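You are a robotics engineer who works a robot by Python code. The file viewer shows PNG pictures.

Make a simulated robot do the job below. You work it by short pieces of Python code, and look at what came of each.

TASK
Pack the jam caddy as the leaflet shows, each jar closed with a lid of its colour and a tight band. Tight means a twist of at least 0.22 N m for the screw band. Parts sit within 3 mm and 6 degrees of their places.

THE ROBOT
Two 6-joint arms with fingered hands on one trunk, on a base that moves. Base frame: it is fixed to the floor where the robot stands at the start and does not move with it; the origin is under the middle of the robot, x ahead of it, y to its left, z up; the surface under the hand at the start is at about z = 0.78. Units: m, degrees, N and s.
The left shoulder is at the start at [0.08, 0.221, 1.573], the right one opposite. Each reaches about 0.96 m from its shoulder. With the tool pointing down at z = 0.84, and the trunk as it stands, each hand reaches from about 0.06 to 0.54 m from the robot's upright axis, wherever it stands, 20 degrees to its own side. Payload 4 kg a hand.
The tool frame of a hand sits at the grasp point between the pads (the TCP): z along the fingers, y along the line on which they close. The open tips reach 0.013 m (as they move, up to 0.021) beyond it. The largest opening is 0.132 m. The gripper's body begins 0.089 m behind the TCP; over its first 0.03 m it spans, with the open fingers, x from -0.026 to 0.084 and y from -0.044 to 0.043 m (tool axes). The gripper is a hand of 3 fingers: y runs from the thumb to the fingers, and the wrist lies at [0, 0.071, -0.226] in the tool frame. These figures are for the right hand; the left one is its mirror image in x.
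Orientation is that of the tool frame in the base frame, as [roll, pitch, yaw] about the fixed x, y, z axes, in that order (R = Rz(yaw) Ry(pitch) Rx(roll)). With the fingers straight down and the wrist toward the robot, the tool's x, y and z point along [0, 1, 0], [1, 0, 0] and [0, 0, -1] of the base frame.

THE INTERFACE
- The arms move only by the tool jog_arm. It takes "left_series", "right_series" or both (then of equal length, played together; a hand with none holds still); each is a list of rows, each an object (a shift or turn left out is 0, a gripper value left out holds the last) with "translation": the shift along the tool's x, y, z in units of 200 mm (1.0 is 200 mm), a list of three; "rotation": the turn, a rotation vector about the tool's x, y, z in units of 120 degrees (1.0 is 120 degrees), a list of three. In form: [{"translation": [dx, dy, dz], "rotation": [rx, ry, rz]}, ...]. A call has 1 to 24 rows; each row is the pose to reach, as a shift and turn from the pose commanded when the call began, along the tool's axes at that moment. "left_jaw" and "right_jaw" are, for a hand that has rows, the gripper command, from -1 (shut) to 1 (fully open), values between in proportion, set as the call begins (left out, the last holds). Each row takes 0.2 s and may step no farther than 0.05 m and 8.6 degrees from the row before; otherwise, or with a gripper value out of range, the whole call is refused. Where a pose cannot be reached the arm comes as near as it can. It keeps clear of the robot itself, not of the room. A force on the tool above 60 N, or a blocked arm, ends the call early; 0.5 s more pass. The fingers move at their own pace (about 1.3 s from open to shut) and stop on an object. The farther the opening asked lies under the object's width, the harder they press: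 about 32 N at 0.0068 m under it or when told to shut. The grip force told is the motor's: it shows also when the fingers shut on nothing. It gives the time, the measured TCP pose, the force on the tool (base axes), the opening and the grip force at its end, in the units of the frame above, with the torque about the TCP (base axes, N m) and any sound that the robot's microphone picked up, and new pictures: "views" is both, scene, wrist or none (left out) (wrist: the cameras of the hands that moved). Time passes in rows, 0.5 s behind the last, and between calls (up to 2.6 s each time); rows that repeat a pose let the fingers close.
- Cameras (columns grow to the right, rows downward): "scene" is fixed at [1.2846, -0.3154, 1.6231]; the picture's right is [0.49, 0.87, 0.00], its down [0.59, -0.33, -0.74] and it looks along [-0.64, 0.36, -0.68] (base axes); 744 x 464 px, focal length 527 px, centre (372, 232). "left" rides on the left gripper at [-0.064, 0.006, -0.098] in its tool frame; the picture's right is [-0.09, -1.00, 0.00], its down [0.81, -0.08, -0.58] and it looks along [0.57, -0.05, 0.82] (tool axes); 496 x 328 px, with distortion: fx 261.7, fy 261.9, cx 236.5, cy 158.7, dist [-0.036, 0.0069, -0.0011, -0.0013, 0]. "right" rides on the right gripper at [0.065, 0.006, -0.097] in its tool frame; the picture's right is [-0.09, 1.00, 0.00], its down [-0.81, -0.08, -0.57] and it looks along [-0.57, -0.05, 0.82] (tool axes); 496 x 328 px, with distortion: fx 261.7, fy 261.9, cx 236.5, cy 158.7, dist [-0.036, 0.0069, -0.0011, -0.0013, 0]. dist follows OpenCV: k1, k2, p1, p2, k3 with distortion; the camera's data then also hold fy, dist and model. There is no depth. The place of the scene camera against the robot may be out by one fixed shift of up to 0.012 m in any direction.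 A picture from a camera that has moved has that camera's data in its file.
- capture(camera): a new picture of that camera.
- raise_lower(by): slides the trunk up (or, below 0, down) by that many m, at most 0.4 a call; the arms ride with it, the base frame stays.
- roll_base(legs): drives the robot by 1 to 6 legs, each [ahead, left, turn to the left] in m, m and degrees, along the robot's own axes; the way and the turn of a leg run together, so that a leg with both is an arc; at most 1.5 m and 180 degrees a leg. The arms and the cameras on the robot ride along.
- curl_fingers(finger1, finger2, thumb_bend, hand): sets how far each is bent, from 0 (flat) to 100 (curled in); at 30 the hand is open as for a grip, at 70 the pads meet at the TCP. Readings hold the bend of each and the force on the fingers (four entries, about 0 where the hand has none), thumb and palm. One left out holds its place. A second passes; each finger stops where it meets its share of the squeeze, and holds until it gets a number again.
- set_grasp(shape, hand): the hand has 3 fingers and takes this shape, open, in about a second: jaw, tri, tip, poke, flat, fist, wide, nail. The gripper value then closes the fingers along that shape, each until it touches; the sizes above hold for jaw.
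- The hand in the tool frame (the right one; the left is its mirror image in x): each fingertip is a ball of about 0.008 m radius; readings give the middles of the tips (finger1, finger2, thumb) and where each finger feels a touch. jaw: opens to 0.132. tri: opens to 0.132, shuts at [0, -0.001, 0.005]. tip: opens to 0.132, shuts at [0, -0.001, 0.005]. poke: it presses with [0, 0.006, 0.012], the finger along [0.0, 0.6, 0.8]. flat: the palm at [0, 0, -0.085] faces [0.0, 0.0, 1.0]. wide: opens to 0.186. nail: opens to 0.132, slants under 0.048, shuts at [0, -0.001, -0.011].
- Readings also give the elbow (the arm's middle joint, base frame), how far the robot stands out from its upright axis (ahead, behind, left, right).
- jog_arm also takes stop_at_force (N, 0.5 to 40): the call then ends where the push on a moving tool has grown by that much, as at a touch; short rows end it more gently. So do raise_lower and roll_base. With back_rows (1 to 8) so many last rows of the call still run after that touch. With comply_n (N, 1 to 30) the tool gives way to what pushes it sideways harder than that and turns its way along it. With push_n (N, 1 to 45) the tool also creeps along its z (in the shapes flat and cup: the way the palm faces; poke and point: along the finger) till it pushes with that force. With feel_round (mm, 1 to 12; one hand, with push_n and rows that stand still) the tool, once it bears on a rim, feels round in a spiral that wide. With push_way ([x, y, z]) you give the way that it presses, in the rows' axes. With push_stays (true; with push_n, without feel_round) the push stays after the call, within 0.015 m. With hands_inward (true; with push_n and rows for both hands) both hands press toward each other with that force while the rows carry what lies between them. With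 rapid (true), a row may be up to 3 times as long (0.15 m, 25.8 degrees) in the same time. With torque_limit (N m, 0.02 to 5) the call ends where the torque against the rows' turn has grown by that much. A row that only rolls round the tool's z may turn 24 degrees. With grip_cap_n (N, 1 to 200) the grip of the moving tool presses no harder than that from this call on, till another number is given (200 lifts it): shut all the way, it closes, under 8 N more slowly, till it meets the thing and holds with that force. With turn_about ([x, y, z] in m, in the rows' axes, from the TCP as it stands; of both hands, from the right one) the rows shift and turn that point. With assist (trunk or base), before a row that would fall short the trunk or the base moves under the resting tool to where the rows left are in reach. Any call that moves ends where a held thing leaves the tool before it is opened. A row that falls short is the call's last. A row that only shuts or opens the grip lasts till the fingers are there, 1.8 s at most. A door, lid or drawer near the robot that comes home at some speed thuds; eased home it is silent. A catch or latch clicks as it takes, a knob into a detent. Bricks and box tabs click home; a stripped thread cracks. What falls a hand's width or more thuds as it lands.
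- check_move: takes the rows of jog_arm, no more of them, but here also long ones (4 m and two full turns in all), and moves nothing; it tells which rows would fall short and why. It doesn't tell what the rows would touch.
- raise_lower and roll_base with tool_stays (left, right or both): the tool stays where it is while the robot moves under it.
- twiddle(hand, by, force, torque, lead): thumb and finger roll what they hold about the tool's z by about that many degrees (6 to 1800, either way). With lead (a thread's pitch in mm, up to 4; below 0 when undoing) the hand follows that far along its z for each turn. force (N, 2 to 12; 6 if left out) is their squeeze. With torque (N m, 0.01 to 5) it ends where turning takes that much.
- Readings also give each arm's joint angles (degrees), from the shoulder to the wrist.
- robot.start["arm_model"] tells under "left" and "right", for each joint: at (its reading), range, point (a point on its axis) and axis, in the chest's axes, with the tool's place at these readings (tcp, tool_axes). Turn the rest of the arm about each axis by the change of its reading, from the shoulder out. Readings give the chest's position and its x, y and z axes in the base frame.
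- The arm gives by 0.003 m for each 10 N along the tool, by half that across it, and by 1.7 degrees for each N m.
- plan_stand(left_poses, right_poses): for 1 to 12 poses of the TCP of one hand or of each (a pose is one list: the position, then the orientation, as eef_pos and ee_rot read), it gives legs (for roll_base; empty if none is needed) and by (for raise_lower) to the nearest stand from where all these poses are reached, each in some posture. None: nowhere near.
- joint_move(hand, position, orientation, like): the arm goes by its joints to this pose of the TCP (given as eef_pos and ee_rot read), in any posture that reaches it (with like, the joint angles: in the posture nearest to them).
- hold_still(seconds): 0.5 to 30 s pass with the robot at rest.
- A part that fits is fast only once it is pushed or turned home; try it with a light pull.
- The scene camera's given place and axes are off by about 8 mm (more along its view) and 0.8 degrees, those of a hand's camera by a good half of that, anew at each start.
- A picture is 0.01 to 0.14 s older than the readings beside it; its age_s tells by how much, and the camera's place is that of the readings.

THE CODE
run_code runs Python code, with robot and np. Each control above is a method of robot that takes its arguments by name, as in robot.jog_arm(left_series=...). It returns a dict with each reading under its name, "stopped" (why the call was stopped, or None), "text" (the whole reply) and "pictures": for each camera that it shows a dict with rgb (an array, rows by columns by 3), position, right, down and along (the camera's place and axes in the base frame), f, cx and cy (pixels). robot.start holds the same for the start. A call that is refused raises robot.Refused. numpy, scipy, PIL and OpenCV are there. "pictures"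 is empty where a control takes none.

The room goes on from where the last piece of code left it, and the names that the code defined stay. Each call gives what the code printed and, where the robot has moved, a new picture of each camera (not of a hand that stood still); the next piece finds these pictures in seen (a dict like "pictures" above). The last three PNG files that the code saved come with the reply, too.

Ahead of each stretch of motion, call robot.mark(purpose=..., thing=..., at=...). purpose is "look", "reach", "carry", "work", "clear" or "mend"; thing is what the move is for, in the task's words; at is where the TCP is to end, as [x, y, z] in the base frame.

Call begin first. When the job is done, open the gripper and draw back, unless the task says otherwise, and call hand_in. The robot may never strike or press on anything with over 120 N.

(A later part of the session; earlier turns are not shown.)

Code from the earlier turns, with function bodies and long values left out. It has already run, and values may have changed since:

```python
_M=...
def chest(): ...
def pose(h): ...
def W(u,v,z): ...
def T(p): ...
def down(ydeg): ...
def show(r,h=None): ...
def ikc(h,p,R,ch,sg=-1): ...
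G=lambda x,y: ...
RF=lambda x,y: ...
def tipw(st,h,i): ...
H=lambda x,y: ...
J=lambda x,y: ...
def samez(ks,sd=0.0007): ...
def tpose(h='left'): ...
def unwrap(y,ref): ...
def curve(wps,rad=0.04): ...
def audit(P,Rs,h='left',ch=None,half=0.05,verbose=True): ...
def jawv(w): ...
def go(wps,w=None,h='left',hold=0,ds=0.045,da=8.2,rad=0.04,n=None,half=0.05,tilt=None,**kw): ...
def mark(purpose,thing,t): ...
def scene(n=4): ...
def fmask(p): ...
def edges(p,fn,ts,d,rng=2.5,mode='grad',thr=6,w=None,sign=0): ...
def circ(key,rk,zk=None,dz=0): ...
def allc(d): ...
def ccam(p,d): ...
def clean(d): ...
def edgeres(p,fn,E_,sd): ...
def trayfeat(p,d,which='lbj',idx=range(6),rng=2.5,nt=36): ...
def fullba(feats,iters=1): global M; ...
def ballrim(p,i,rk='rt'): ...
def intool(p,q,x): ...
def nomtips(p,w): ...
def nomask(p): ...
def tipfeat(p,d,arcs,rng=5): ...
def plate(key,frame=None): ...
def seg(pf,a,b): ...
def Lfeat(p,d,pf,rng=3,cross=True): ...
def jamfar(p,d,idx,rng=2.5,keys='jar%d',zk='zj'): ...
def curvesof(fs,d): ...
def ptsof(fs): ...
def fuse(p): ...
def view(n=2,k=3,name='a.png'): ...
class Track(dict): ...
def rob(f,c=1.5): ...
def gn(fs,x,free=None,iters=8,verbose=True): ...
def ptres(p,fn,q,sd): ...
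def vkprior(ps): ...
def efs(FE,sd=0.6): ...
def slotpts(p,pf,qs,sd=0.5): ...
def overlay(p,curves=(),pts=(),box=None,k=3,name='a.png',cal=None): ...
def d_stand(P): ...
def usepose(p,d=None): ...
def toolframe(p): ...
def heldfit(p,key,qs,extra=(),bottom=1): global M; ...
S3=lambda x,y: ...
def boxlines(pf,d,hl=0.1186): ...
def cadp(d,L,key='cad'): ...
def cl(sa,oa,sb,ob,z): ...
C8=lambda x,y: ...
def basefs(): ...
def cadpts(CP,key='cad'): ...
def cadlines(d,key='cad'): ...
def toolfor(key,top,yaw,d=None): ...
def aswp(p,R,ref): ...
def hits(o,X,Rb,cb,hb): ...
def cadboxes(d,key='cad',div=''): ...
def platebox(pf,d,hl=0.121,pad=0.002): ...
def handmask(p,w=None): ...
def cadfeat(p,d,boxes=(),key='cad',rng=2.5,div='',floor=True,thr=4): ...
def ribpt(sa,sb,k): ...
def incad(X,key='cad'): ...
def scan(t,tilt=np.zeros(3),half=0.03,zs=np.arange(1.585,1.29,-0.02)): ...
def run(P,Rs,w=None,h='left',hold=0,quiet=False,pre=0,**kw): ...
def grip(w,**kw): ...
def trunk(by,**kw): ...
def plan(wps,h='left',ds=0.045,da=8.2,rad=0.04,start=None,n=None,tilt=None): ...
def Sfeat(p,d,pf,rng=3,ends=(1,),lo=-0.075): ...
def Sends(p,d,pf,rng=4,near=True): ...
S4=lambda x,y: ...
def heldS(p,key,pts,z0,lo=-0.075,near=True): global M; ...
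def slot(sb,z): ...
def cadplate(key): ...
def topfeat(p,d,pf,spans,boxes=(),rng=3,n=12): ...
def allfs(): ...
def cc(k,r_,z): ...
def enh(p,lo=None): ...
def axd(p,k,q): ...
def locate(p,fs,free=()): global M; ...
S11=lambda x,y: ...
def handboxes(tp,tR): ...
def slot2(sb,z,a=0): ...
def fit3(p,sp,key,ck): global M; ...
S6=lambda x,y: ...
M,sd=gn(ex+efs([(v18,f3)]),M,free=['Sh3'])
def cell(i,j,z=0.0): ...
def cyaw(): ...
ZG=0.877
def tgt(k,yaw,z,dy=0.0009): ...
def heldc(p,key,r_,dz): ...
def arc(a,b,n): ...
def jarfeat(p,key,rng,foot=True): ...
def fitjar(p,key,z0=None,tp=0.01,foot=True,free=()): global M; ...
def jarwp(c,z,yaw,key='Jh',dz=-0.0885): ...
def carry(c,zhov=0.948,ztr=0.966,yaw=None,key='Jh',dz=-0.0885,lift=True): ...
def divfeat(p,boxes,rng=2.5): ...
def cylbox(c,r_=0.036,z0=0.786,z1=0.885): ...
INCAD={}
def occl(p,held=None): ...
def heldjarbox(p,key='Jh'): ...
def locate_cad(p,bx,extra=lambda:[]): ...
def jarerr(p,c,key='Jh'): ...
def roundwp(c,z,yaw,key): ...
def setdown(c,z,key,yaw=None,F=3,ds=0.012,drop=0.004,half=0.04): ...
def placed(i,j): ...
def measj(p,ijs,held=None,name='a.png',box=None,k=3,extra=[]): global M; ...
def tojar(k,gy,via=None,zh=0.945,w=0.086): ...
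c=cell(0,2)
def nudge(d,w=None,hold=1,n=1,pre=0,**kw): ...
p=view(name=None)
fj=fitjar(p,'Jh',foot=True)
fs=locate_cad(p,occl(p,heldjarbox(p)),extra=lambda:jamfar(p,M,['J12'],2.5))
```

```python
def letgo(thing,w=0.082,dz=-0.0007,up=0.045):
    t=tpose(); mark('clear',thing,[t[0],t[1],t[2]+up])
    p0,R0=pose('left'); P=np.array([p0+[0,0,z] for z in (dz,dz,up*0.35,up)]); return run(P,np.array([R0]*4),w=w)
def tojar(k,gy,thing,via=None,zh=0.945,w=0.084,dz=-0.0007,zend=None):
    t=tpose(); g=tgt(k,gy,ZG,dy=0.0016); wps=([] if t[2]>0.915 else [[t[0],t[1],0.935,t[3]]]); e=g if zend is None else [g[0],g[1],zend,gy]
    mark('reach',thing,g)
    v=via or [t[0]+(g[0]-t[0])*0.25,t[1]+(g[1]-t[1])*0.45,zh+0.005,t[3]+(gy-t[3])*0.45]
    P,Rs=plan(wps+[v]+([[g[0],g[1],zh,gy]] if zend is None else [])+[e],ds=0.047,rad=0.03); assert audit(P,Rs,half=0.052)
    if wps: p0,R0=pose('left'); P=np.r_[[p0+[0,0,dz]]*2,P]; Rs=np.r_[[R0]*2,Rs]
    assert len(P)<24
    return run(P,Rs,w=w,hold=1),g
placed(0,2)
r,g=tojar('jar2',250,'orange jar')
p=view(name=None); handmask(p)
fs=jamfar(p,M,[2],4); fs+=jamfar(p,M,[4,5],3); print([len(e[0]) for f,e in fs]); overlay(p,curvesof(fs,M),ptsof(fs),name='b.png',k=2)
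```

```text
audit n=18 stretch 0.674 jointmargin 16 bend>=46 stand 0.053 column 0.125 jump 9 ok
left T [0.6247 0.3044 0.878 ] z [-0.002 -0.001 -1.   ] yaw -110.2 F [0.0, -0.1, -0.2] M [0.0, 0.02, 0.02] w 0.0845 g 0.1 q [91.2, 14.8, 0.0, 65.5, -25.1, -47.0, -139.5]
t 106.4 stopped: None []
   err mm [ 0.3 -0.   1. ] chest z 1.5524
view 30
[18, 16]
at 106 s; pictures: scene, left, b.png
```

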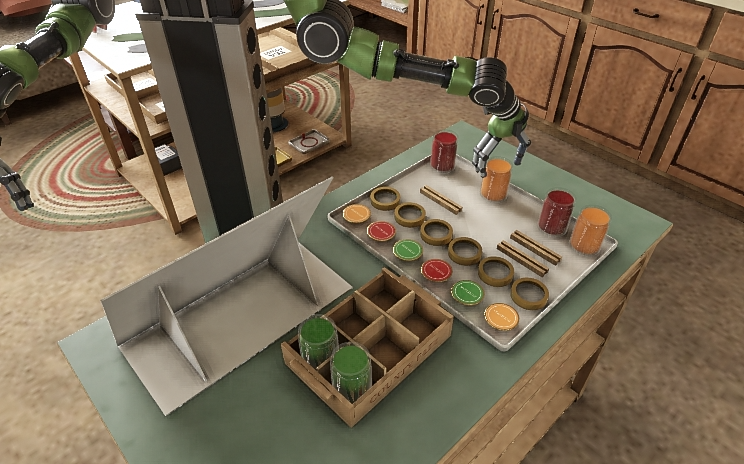

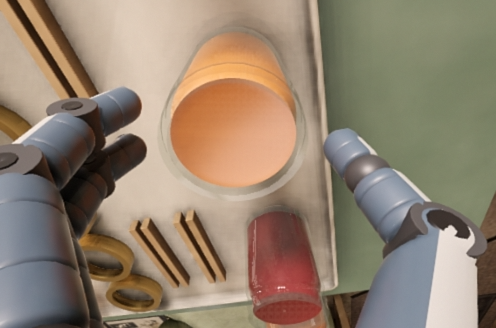

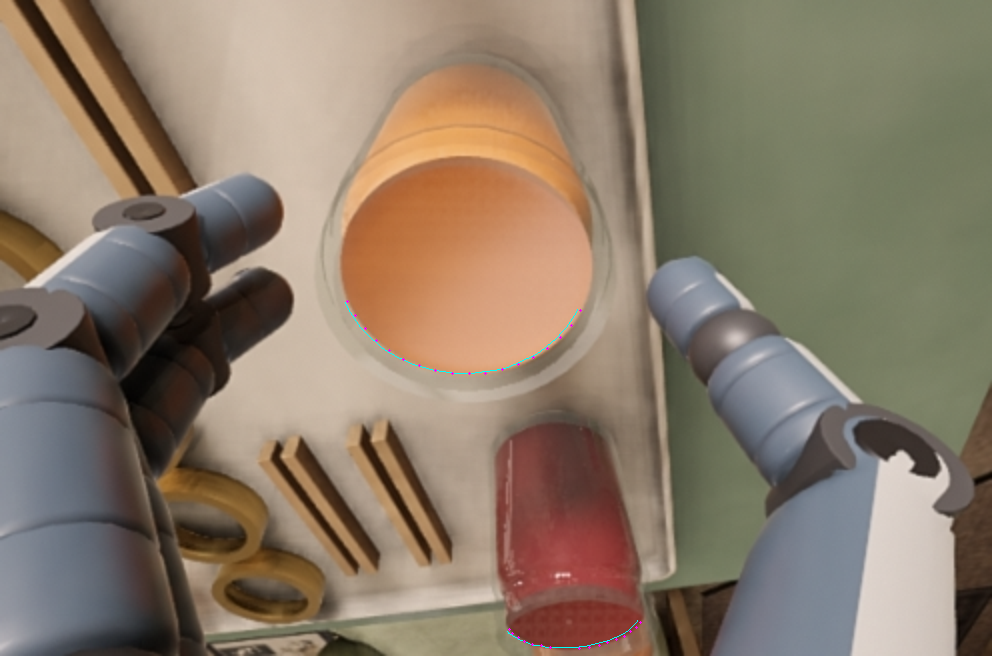

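```python
def hoverlook(c,name='a.png',foot=True,k=2):
    p=view(name=None); handmask(p); ks=list(INCAD.values())
    fj=fitjar(p,'Jh',foot=foot); fs=locate_cad(p,occl(p,heldjarbox(p)),extra=lambda:visjam(p,ks,heldjarbox(p))); jarerr(p,c)
    if name: overlay(p,curvesof(fs+fj,M),ptsof(fs+fj),name=name,k=k)
    return p
def visjam(p,ks,bx,rng=2.5):
    out=[]; o=ccam(p,dict(M))['position']
    for k in ks:
        fn=circ(k,'rj','zj'); a=M[k][:2]-T(p['position'])[:2]; ts=np.arctan2(a[1],a[0])+np.radians(np.linspace(-75,75,18)); ok=np.ones(len(ts),bool)
        for B_ in bx: ok&=~hits(o,fn(M,ts),*B_)
        if ok.sum()>5:
            e=edges(p,fn,ts[ok],M,rng,'grad',8)
            if len(e[0])>5: out.append((fn,e))
    return out
locate(p,fs)
r=go([g],w=0.04,n=1,hold=3)
print(r['left_finger forces'])
c=cell(0,1); M['Jh']=np.array([0,-0.0016,-0.0014,0,0.])
if abs(r['left_width']-0.056)<0.005:
    mark('carry','orange jar',[c[0],c[1],ZG])
    r=carry(c); p=hoverlook(c,k=3)
```

```text
rms 0.50 n 40 it 3
vk30 [ 0.1 -0.8 -0.2 -0.3  0.4 -1. ] tool [  0.6251   0.3039   0.8774 249.7126]
audit n=1 stretch 0.647 jointmargin 16 bend>=47 stand 0.241 column 0.132 jump 0 ok
left T [0.6256 0.3054 0.8765] z [ 0.001  0.002 -1.   ] yaw -109.6 F [-0.9, -0.7, -2.2] M [0.02, 0.03, -0.01] w 0.0568 g 32.3 q [91.3, 14.8, 0.0, 65.3, -25.6, -46.6, -138.7]
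t 108.5 stopped: None []
   err mm [ 1.1  0.9 -0.5] chest z 1.5513
[16.3, 16.6, 0.1, 0.1, 32.7, 0.0]
audit n=15 stretch 0.639 jointmargin 16 bend>=49 stand 0.062 column 0.122 jump 10 ok
left T [ 0.7028 -0.2311  0.9491] z [ 0.004  0.001 -1.   ] yaw -132.8 F [-0.5, -0.2, -4.5] M [0.02, -0.03, -0.02] w 0.0567 g 32.1 q [22.0, 11.5, 0.0, 82.2, -38.9, -83.3, -103.6]
t 112.7 stopped: None []
   err mm [-2.4 -1.1  1.1] chest z 1.5517
view 31
Jh [ 0.5 -2.5 -0.7] [0.83 0.33] 74
vk31 [ 0.3  0.2  0.6  0.2 -0.5  0.2] n 82 tool [  0.7034  -0.2308   0.9495 227.1878]
top err [-1.9 -1.8] foot err [-1.1 -0.3] jam z 0.9487
at 113 s; pictures: scene, left, a.png
```

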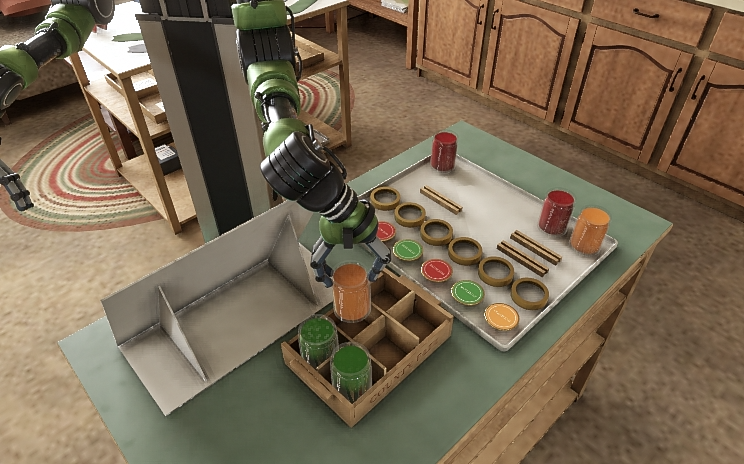

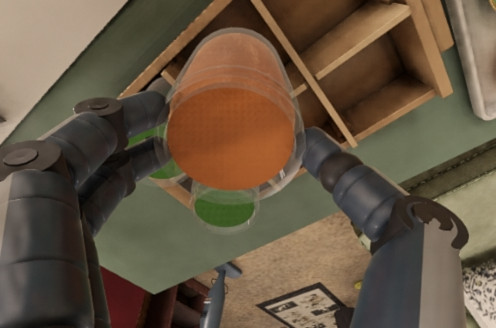

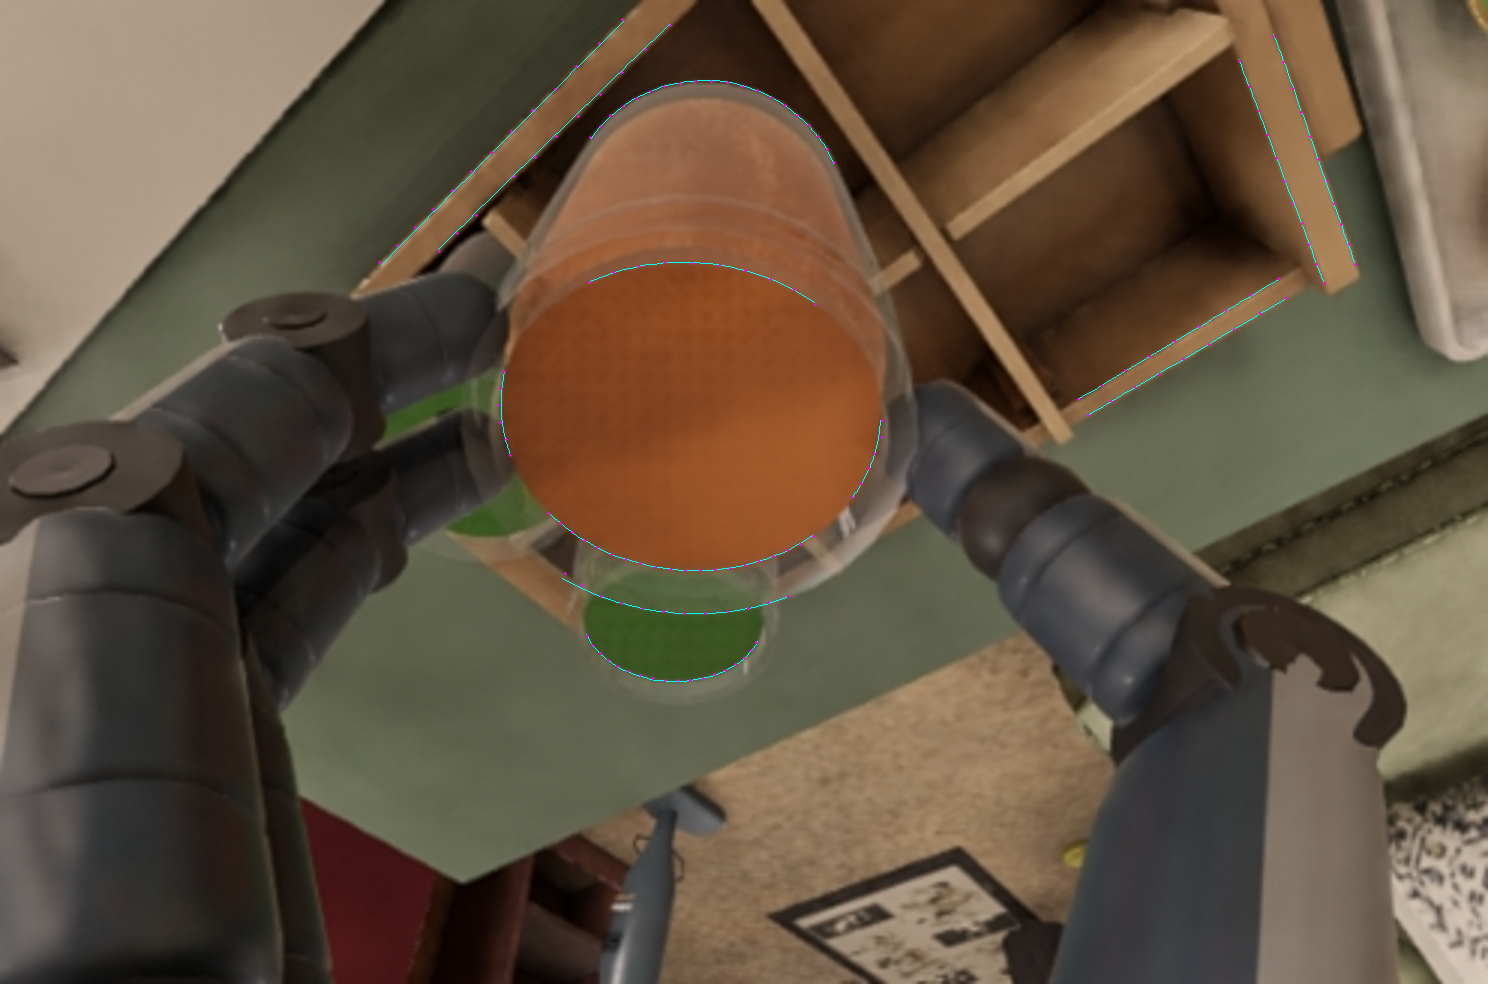

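```python
def lower(c,z,key,yaw=None,ds=0.02,half=0.04,hold=0,**kw):
    t=tpose(); wp,tl=roundwp(c,z,t[3] if yaw is None else yaw,key); w0=list(wp); w0[2]=t[2]-min(0.006,(t[2]-wp[2])/2)
    P,Rs=plan([w0],tilt=tl,n=1); P2,Rs2=plan([wp],tilt=tl,ds=ds,start=(P[-1],Rs[-1]))
    P=np.r_[P,P2]; Rs=np.r_[Rs,Rs2]; assert audit(P,Rs,half=half)
    return run(P,Rs,hold=hold,**kw)
r=lower(c,0.884,'Jh'); p=hoverlook(c,name=None)
```

```text
audit n=6 stretch 0.638 jointmargin 33 bend>=74 stand 0.041 column 0.139 jump 4 ok
left T [ 0.704  -0.2298  0.8836] z [-0.006 -0.014 -1.   ] yaw -132.8 F [0.1, -0.1, -4.7] M [0.01, 0.02, 0.0] w 0.0567 g 32.2 q [22.8, 13.1, 0.0, 69.2, -39.2, -74.0, -96.9]
t 114.3 stopped: None []
   err mm [-1.3 -0.8 -1.1] chest z 1.5517
view 32
Jh [ 0.5 -2.4 -0.7] [0.75 0.37] 73
vk32 [ 0.1  0.6  0.6  0.9 -1.  -0.1] n 67 tool [  0.7045  -0.2293   0.8838 227.1576]
top err [-0.9 -0.3] foot err [-0.9 -0.2] jam z 0.8831
at 114 s; pictures: scene, left
```

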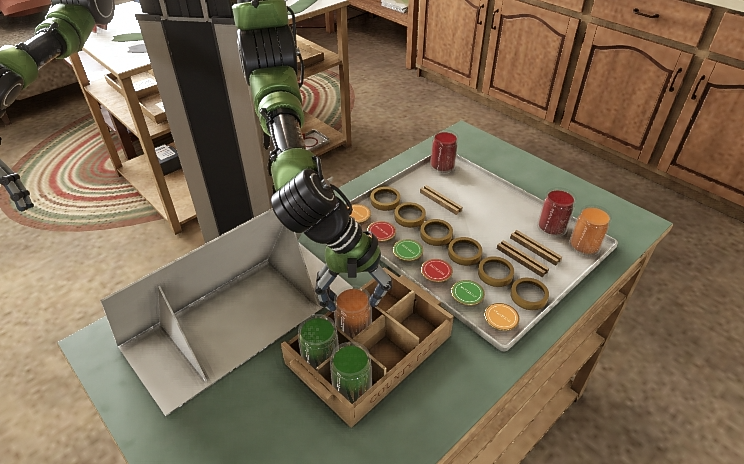

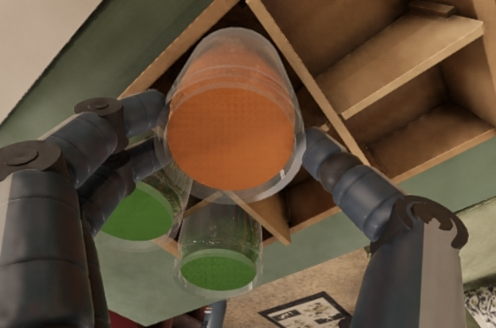

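```python
r=nudge([0.0008,0.0002,-0.012],n=3,hold=0,stop_at_force=3)
p=hoverlook(c,name=None)
for y in (250,260,270,280,290): print(y,scan(tgt('jar0',y,ZG),half=0.052), ikc('left',W(*tgt('jar0',y,ZG)[:3]),down(y),chest())[0].round(0))
print(_M['left']['rng'])
```

```text
left T [ 0.7052 -0.2286  0.8754] z [-0.006 -0.016 -1.   ] yaw -132.9 F [-1.2, -0.3, -2.0] M [-0.05, 0.02, 0.0] w 0.0566 g 31.9 q [22.9, 13.6, 0.0, 67.2, -39.5, -72.7, -96.0]
t 115.7 stopped: stopped in row 3 (left hand): the force on the tool changed by as much as was asked; the commanded pose now lies on the row's line, as far along as the tool got []
   err mm [-0.1  0.5  3.6] chest z 1.5517
view 33
Jh [ 0.5 -2.4 -0.5] [0.69 0.2 ] 72
vk33 [-0.5  0.   0.6  0.6 -0.8 -0.3] n 63 tool [  0.7049  -0.2284   0.8756 227.0545]
top err [-0.4  0.6] foot err [-0.4  0.3] jam z 0.8751
250   .   .   .   .   .   .   .   .   .   .   .   .   .   .   .  [ 109.   -3.    0.   87.  -10.  -45. -164.]
260   .   .   .   .   .   .   .   .   .   .   .   .   .   .   .  [ 107.   -2.    0.   86.  -20.  -48. -148.]
270   .   .   .   .   .   .   .   .   .   .   .   .   .   .   .  [ 105.   -2.    0.   85.  -28.  -53. -134.]
280  99  99  99  99  99  99  99  99  99  99  99  99  99  99  99  [ 104.   -0.    0.   84.  -33.  -58. -122.]
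290  99  99  99  99  99  99  99  99  99  99  99  99  99  99  99  [ 103.    1.    0.   82.  -37.  -65. -112.]
[[-107.  107.]
 [ -66.  124.]
 [   0.    0.]
 [   2.  147.]
 [-164.  164.]
 [-115.  115.]
 [-172.  172.]]
at 116 s; pictures: scene, left
```

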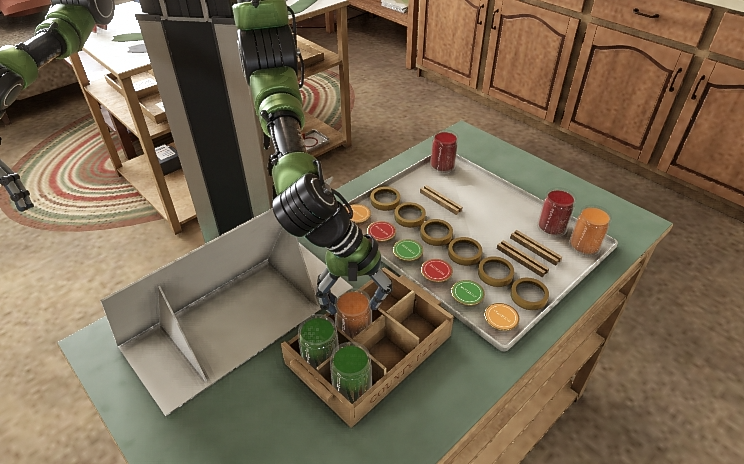

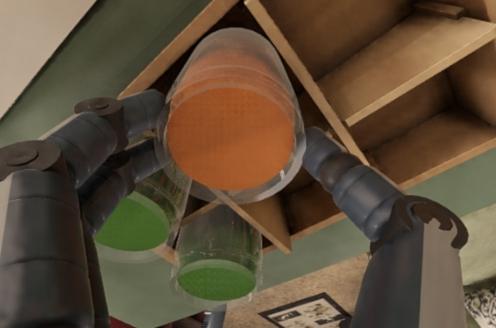

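```python
placed(0,1)
r,g=tojar('jar0',288,'red jar',w=0.08,via=[0.63,0.0,0.95,252],dz=0)
p=view(name=None); handmask(p)
fs=jamfar(p,M,[0],4); fs+=jamfar(p,M,[4,5],3)+trayfeat(p,M,'b',range(6)); print([len(e[0]) for f,e in fs]); overlay(p,curvesof(fs,M),ptsof(fs),name='b.png',k=2)
```

```text
audit n=17 stretch 0.636 jointmargin 4 bend>=63 stand 0.042 column 0.105 jump 8 ok
left T [0.4573 0.305  0.8768] z [-0.    -0.006 -1.   ] yaw -72.1 F [0.8, -0.1, 0.1] M [0.01, 0.03, 0.02] w 0.0811 g 0.1 q [103.5, 1.2, 0.0, 82.6, -35.8, -63.2, -114.8]
t 121.5 stopped: None []
   err mm [ 1.1  1.1 -0.2] chest z 1.5523
view 34
[18]
at 122 s; pictures: scene, left, b.png
```

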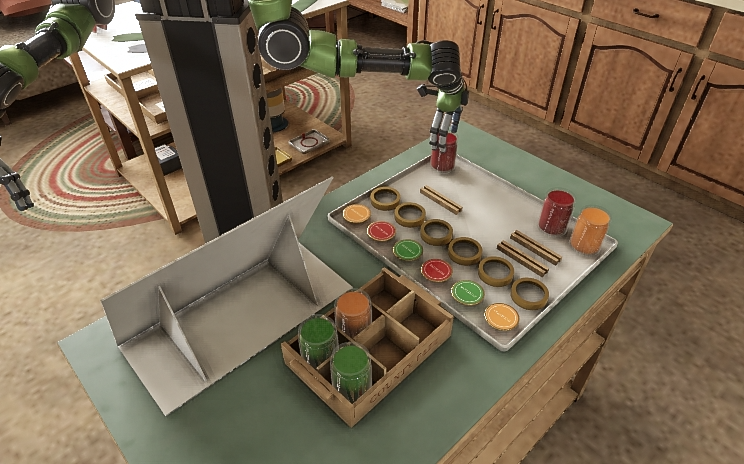

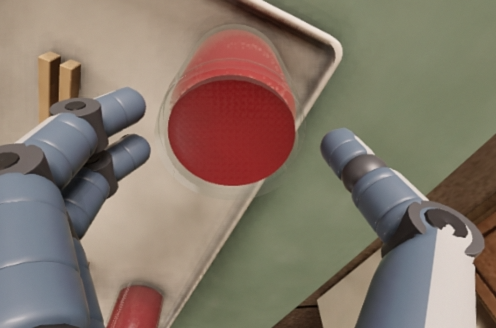

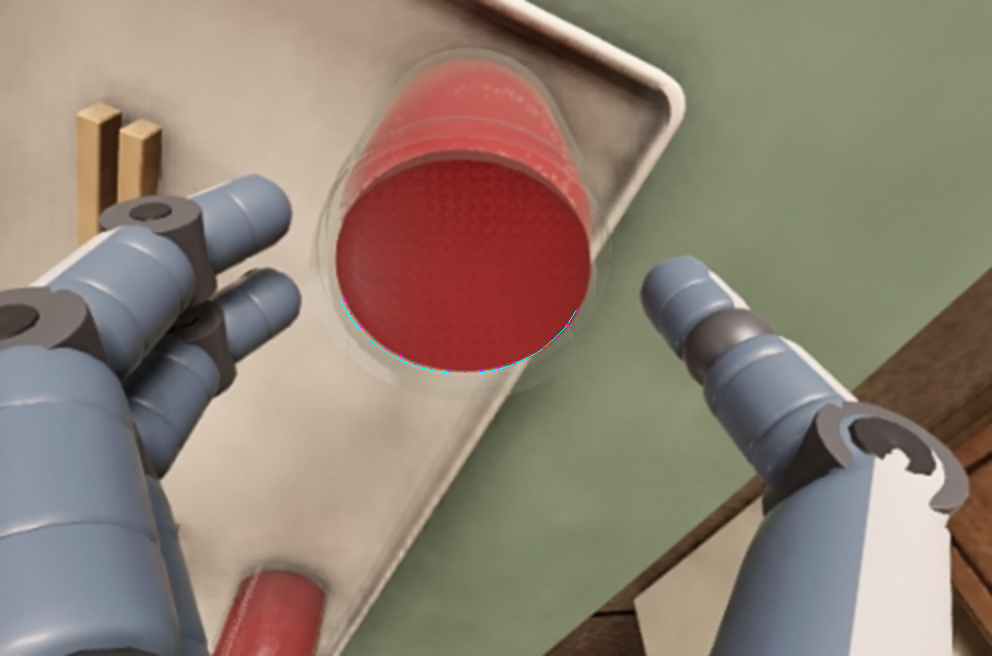

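```python
locate(p,fs)
r=go([g],w=0.04,n=1,hold=3)
print(r['left_finger forces'])
c=cell(0,0); M['Jh']=np.array([0,-0.002,-0.001,0,0.])
if abs(r['left_width']-0.056)<0.005:
    mark('carry','red jar',[c[0],c[1],ZG])
    t=tpose(); w=jarwp(c,0.948,220)
    r=go([[t[0],t[1],0.94,t[3]],[0.53,0.2,0.966,272],[w[0]-0.01,w[1]+0.025,0.966,222],w],hold=1,rad=0.035,half=0.04,ds=0.048); p=hoverlook(c,k=3)
```

```text
rms 0.48 n 24 it 2
vk34 [ 0.7 -0.2  0.5 -0.  -0.1  0. ] tool [  0.4578   0.3051   0.8769 287.8971]
audit n=1 stretch 0.590 jointmargin 4 bend>=63 stand 0.265 column 0.119 jump 0 ok
left T [0.4543 0.3046 0.8773] z [-0.007 -0.002 -1.   ] yaw -72.1 F [-0.5, 0.2, 0.4] M [-0.05, -0.08, 0.02] w 0.0564 g 31.8 q [103.4, 0.7, 0.0, 83.1, -36.1, -63.3, -114.8]
t 122.8 stopped: None []
   err mm [-1.9  0.7  0.3] chest z 1.5523
[15.2, 17.7, 0.1, 0.0, 32.7, 0.1]
audit n=15 stretch 0.582 jointmargin 4 bend>=65 stand 0.069 column 0.107 jump 7 ok
left T [ 0.7035 -0.1466  0.9468] z [ 0.003  0.007 -1.   ] yaw -139.7 F [0.1, 0.2, -4.1] M [-0.02, -0.02, 0.02] w 0.056 g 32.3 q [32.5, 5.5, 0.0, 89.5, -34.9, -74.0, -118.5]
t 127.0 stopped: None []
   err mm [ 1.   0.6 -1.2] chest z 1.5507
view 35
Jh [-0.4 -1.9  0.1] [ 1.1  -1.04] 72
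vk35 [ 0.3  0.2  0.6 -0.4 -0.8  0.2] n 88 tool [  0.7047  -0.1468   0.9473 220.3358]
top err [2.  0.7] foot err [4.7 1.2] jam z 0.9474
at 127 s; pictures: scene, left, a.png
```

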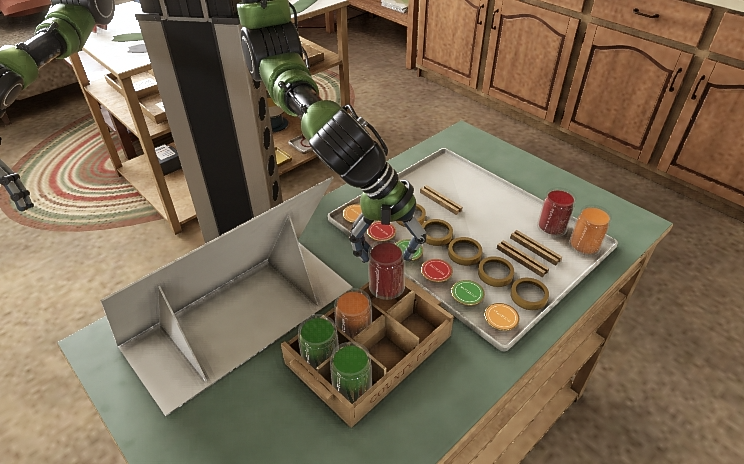

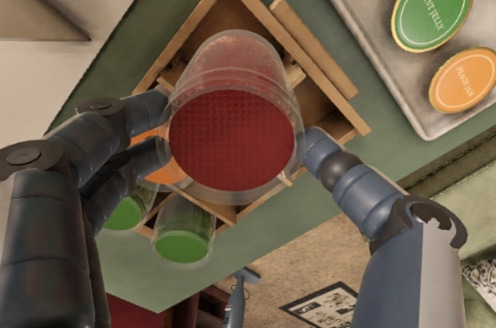

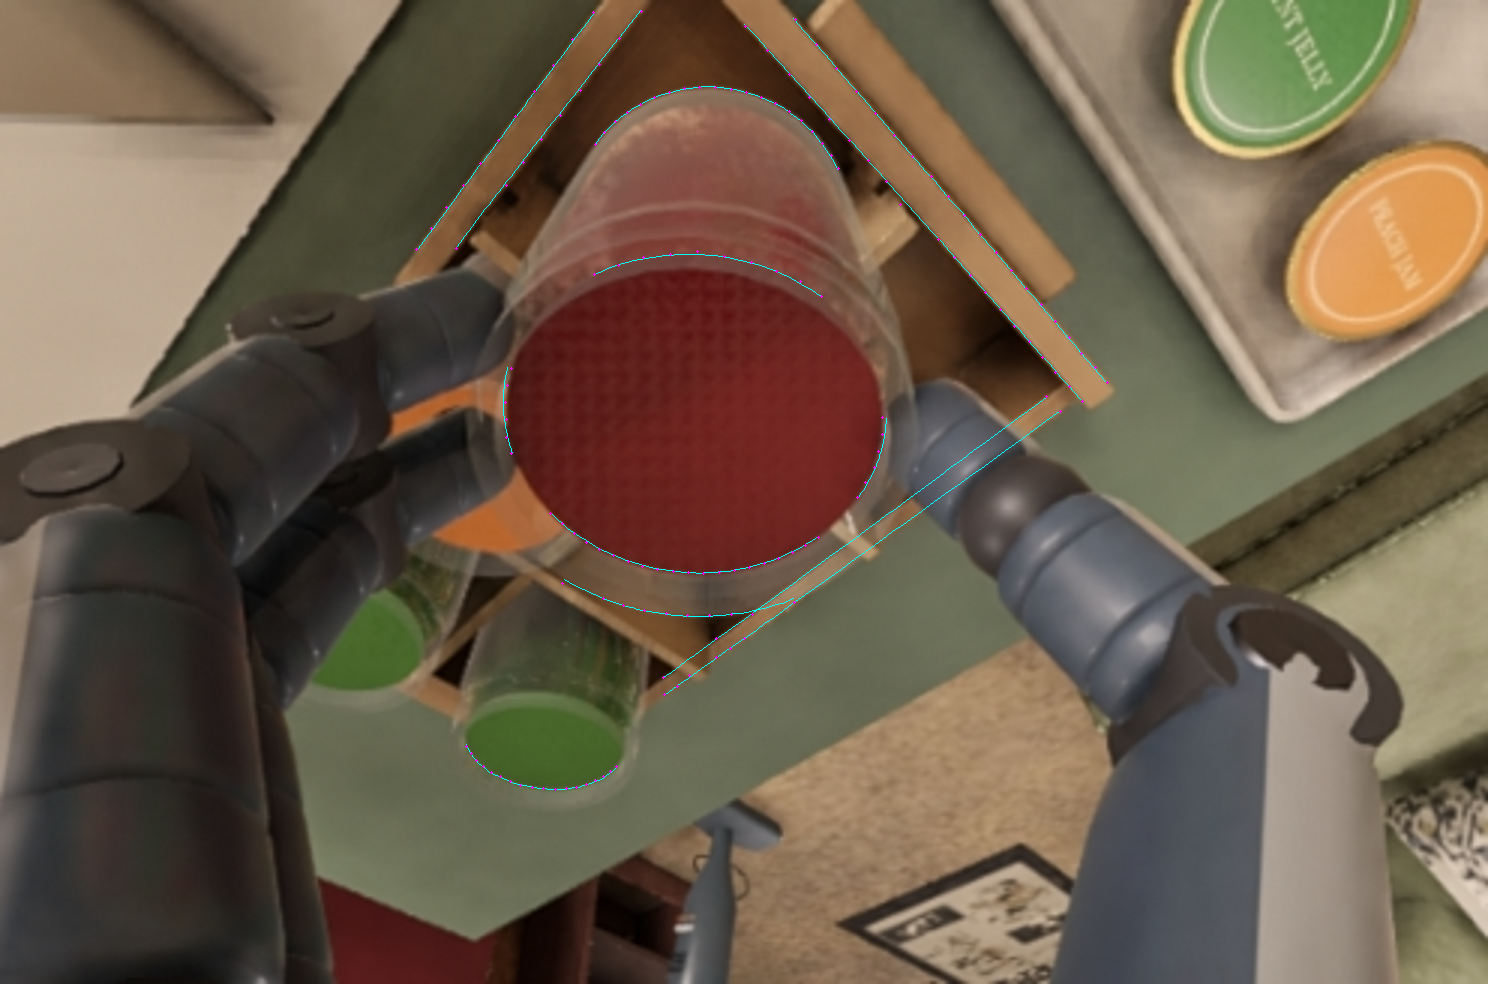

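```python
r=lower(c+[0.001,0.0005,0],0.884,'Jh',ds=0.016); p=hoverlook(c,name=None)
```

```text
audit n=7 stretch 0.614 jointmargin 41 bend>=66 stand 0.036 column 0.133 jump 3 ok
left T [ 0.7045 -0.1495  0.8845] z [-0.032  0.003 -0.999] yaw -139.6 F [0.5, 0.1, -3.7] M [0.0, 0.05, -0.03] w 0.0558 g 32.2 q [32.6, 7.7, 0.0, 76.5, -35.9, -66.6, -113.0]
t 128.7 stopped: None []
   err mm [ 0.8 -2.5  0.7] chest z 1.5507
view 36
Jh [-0.7 -2.   0.4] [ 1.22 -1.31] 71
vk36 [-0.3 -0.4  0.2 -0.4  0.7 -0.2] n 92 tool [  0.7039  -0.1496   0.8842 220.3381]
top err [ 1.  -1.9] foot err [ 0.8 -2.1] jam z 0.8846
at 129 s; pictures: scene, left
```

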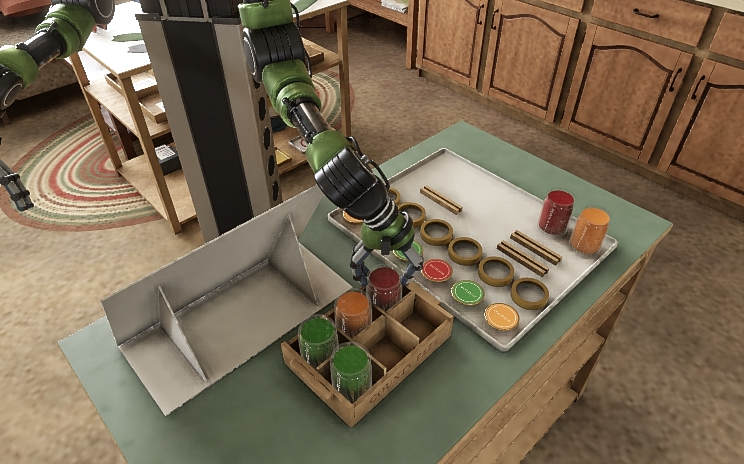

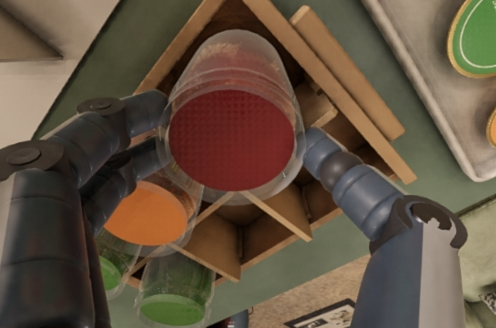

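```python
def final(dxy,dz,F=3,first=0.003,n=3,**kw):
    p0,R0=pose('left'); d=W(dxy[0],dxy[1],0)-W(0,0,0); P=np.array([p0+d+[0,0,z] for z in np.linspace(-first,dz,n)]); return run(P,np.array([R0]*n),stop_at_force=F,**kw)
r=final([-0.0008,0.0018],-0.0135); p=hoverlook(c,name=None)
print(scan(tgt('jar4',230,ZG),half=0.05)); print(scan([*cell(1,0)[:2],ZG,227],half=0.04)); print(scan([*cell(1,0)[:2],0.948,227],half=0.04)); print(scan(tgt('jar4',230,0.95),half=0.05));print(scan(tgt('jar5',232,ZG),half=0.05))
```

```text
left T [ 0.7024 -0.1464  0.8764] z [-0.032  0.003 -0.999] yaw -139.6 F [-1.3, -0.1, -1.6] M [0.05, 0.05, -0.02] w 0.0558 g 32.2 q [32.9, 7.7, 0.0, 75.2, -36.1, -65.4, -112.5]
t 130.1 stopped: stopped in row 3 (left hand): the force on the tool changed by as much as was asked; the commanded pose now lies on the row's line, as far along as the tool got []
   err mm [-0.7  1.3  5.7] chest z 1.5507
view 37
Jh [-0.6 -2.1  0.6] [ 1.26 -1.26] 72
vk37 [ 0.4 -0.5  0.6 -0.7  0.  -0.3] n 82 tool [  0.7033  -0.1471   0.877  220.29  ]
top err [0.3 0.4] foot err [0.2 0.3] jam z 0.8776
  .   .   .   .  99  99  99  99  99  99  99  99  99  99  99 
 81  71  59  47  37  27  17   6  -3 -14 -23 -31 -33 -37 -39 
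 99  99  91  78  66  54  42  30  19   7  -3 -14 -25 -35 -40 
  .  99  99  99  99  99  99  99  99  99  99  99  99  99  99 
  .   .   .   .   .   .   .   .   .   .   .  99  99  99  99
at 130 s; pictures: scene, left
```

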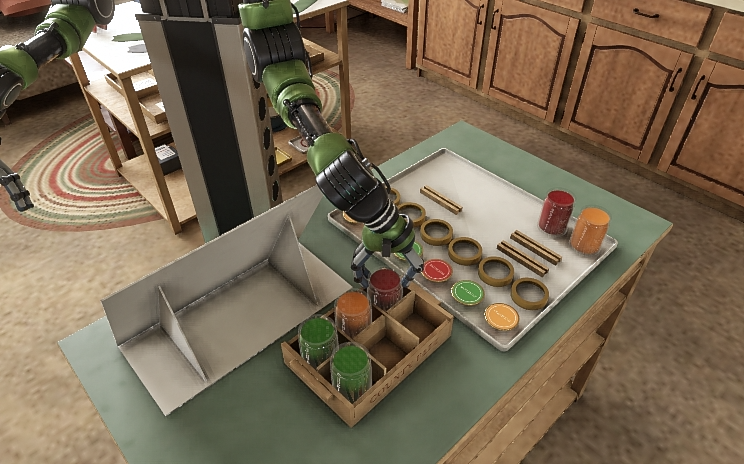

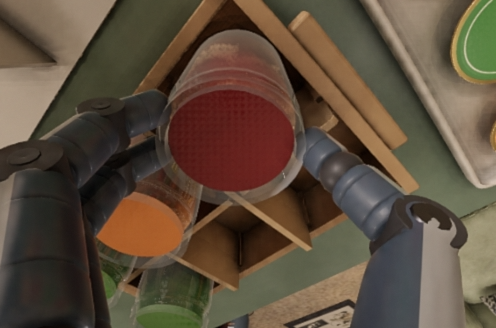

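```python
placed(0,0)
r,g=tojar('jar5',232,'orange jar',w=0.082,via=[0.745,0.0,1.0,225],dz=0,zend=ZG+0.192)
p=view(name=None); handmask(p)
fs=jamfar(p,M,[4,5],4)+trayfeat(p,M,'bl',range(6)); print([len(e[0]) for f,e in fs]); overlay(p,curvesof(fs,M),ptsof(fs),name='b.png',k=3); locate(p,fs); print(g)
```

```text
audit n=14 stretch 0.713 jointmargin 22 bend>=48 stand 0.040 column 0.133 jump 13 ok
left T [0.8753 0.3035 1.0699] z [ 0.006 -0.    -1.   ] yaw -128.0 F [0.7, 1.2, 0.9] M [0.03, -0.03, -0.01] w 0.082 g 0.1 q [78.7, 51.5, 0.0, 36.3, -18.9, -51.3, -149.4]
t 135.3 stopped: None []
   err mm [-1.4 -0.9  0.9] chest z 1.5518
view 38
[18, 18, 21, 36]
rms 0.53 n 99 it 2
vk38 [-0.4  0.2 -0.1 -0.1  0.3  0.3] tool [  0.8753   0.3038   1.0693 231.9641]
[np.float64(0.8767133348936548), np.float64(0.30442055199156687), 0.877, 232]
at 135 s; pictures: scene, left, b.png
```

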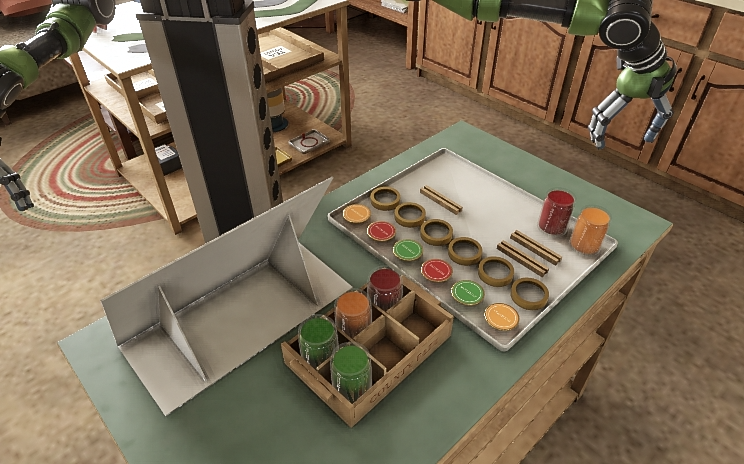

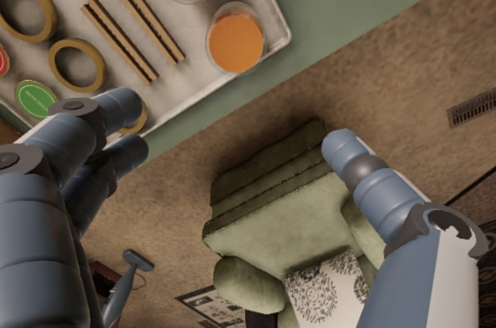

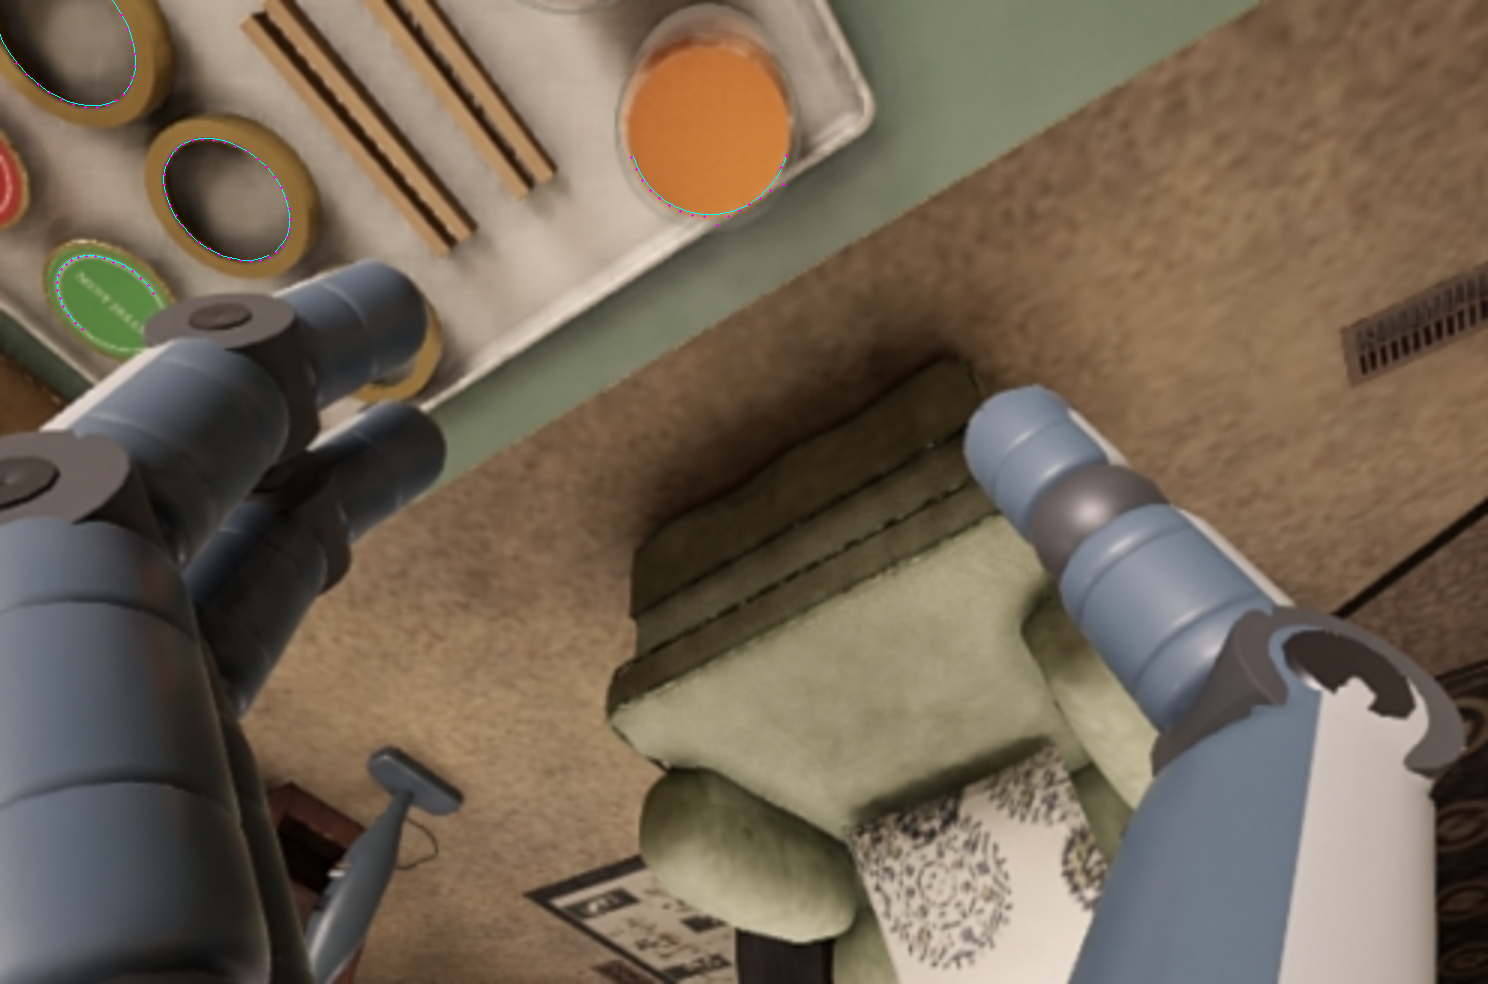

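```python
r=trunk(ZG-tpose()[2])
p=view(name=None); handmask(p)
fs=jamfar(p,M,[5],4); print([len(e[0]) for f,e in fs]); overlay(p,curvesof(fs,M),ptsof(fs),name='b.png',k=2); locate(p,fs); print(g); show(r,'right')
```

```text
left T [0.8741 0.3048 0.877 ] z [ 0.005 -0.002 -1.   ] yaw -128.0 F [0.5, -0.1, 0.6] M [-0.04, 0.0, -0.02] w 0.082 g 0.0 q [78.7, 51.6, 0.0, 36.0, -19.0, -51.1, -149.4]
t 138.3 stopped: None []
   chest z 1.361
view 39
[18]
rms 0.36 n 24 it 2
vk39 [ 0.2 -0.2  0.3 -0.  -0.   0. ] tool [  0.875    0.3042   0.8778 231.938 ]
[np.float64(0.8767133348936548), np.float64(0.30442055199156687), 0.877, 232]
right T [ 0.098  -0.633   0.7732] z [ 0.357 -0.259 -0.897] yaw 53.7 F [-0.4, -0.3, -0.7] M [0.03, 0.01, -0.01] w 0.1321 g 0.1 q [-0.7, -24.4, 0.0, 116.1, -37.8, -63.0, -84.5]
t 138.3 stopped: None []
at 138 s; pictures: scene, right, left, b.png
```

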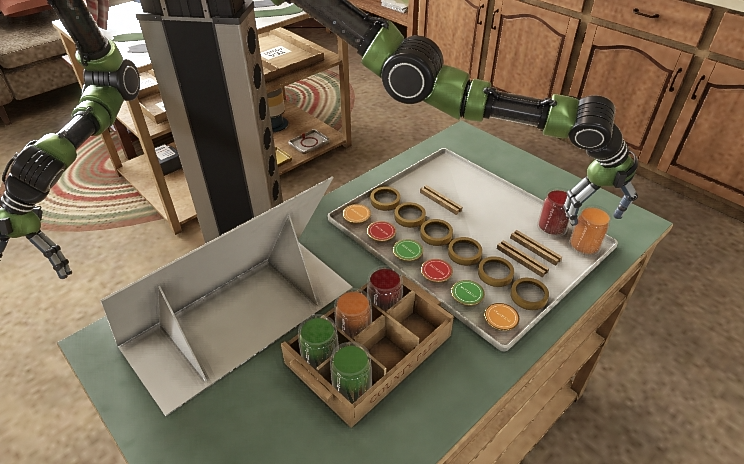

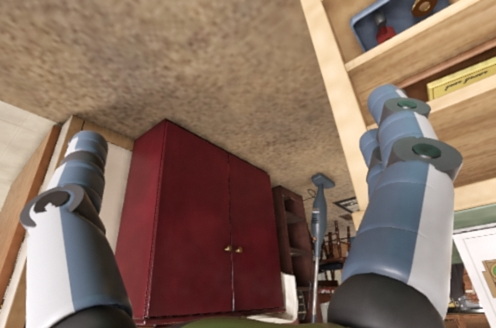

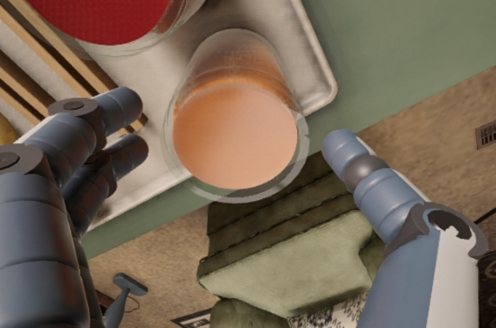

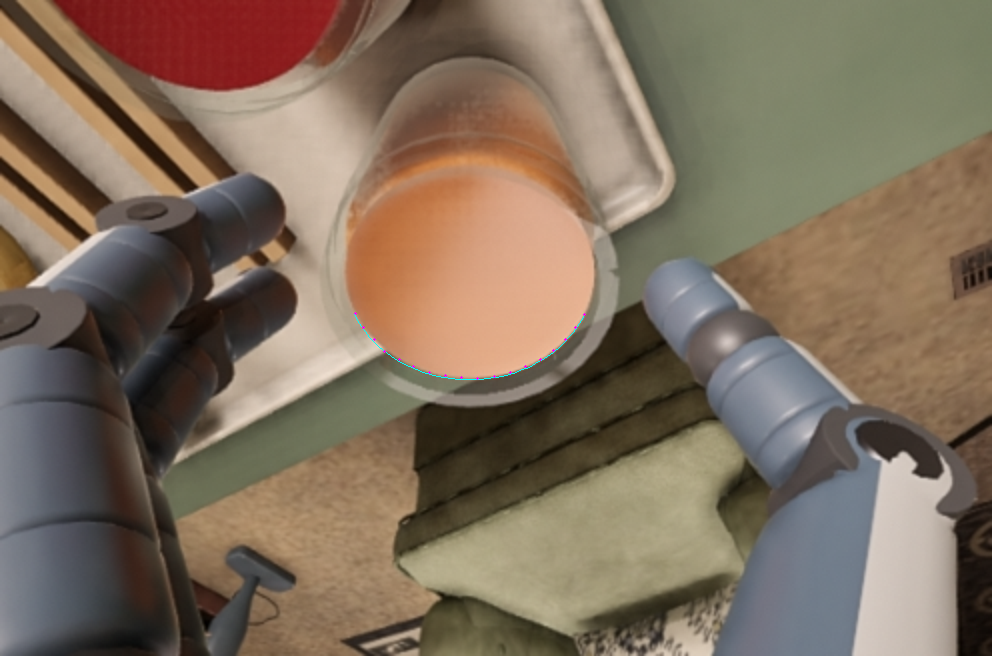

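```python
t=tpose(); g2=list(t+(np.array(g)-t)*[0.7,0.7,0.7,1])
r=go([g2],w=0.04,n=1,hold=3)
print(r['left_finger forces'])
c=cell(1,1); M['Jh']=np.array([0,-0.002,-0.001,0.015,0.])
if abs(r['left_width']-0.056)<0.005:
    mark('carry','orange jar',[c[0],c[1],ZG])
    r=trunk(0.139)
    t=tpose(); w=jarwp(c,0.948,227)
    r=go([[w[0]+0.003,w[1]+0.008,0.988,227],w],hold=1,rad=0.03,half=0.04,ds=0.048); p=hoverlook(c,k=3)
```

```text
audit n=1 stretch 0.713 jointmargin 24 bend>=49 stand 0.208 column 0.167 jump 0 ok
left T [0.8767 0.3035 0.8758] z [ 0.005 -0.002 -1.   ] yaw -128.0 F [0.7, 0.5, 0.2] M [0.0, 0.0, -0.02] w 0.0566 g 31.9 q [78.7, 52.1, 0.0, 34.7, -19.2, -50.4, -149.0]
t 139.7 stopped: None []
   err mm [ 0.5 -0.9 -1.4] chest z 1.361
[15.7, 17.3, 0.0, 0.1, 33.8, 0.0]
left T [0.8764 0.3046 1.0153] z [ 0.001 -0.001 -1.   ] yaw -128.0 F [0.3, 0.6, -5.1] M [0.02, 0.02, 0.01] w 0.0565 g 32.4 q [78.6, 52.2, 0.0, 34.7, -19.2, -50.9, -149.1]
t 141.8 stopped: None []
   chest z 1.4986
audit n=14 stretch 0.704 jointmargin 24 bend>=52 stand 0.069 column 0.152 jump 11 ok
left T [ 0.7855 -0.2296  0.9487] z [ 0.004  0.001 -1.   ] yaw -132.9 F [-0.8, -0.6, -4.8] M [-0.01, 0.01, 0.01] w 0.0567 g 31.8 q [26.3, 23.8, 0.0, 73.5, -37.8, -83.4, -109.1]
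t 145.1 stopped: None []
   err mm [-1.7 -2.1  0.7] chest z 1.4982
view 40
Jh [ 0.5 -2.7 -0.9] [0.57 0.2 ] 74
vk40 [ 0.1  0.4 -0.2  0.5 -0.2 -0.3] n 36 tool [  0.7863  -0.2294   0.9485 227.0678]
top err [-1.9 -3.6] foot err [-1.2 -2.7] jam z 0.9477
at 145 s; pictures: scene, right, left, a.png
```

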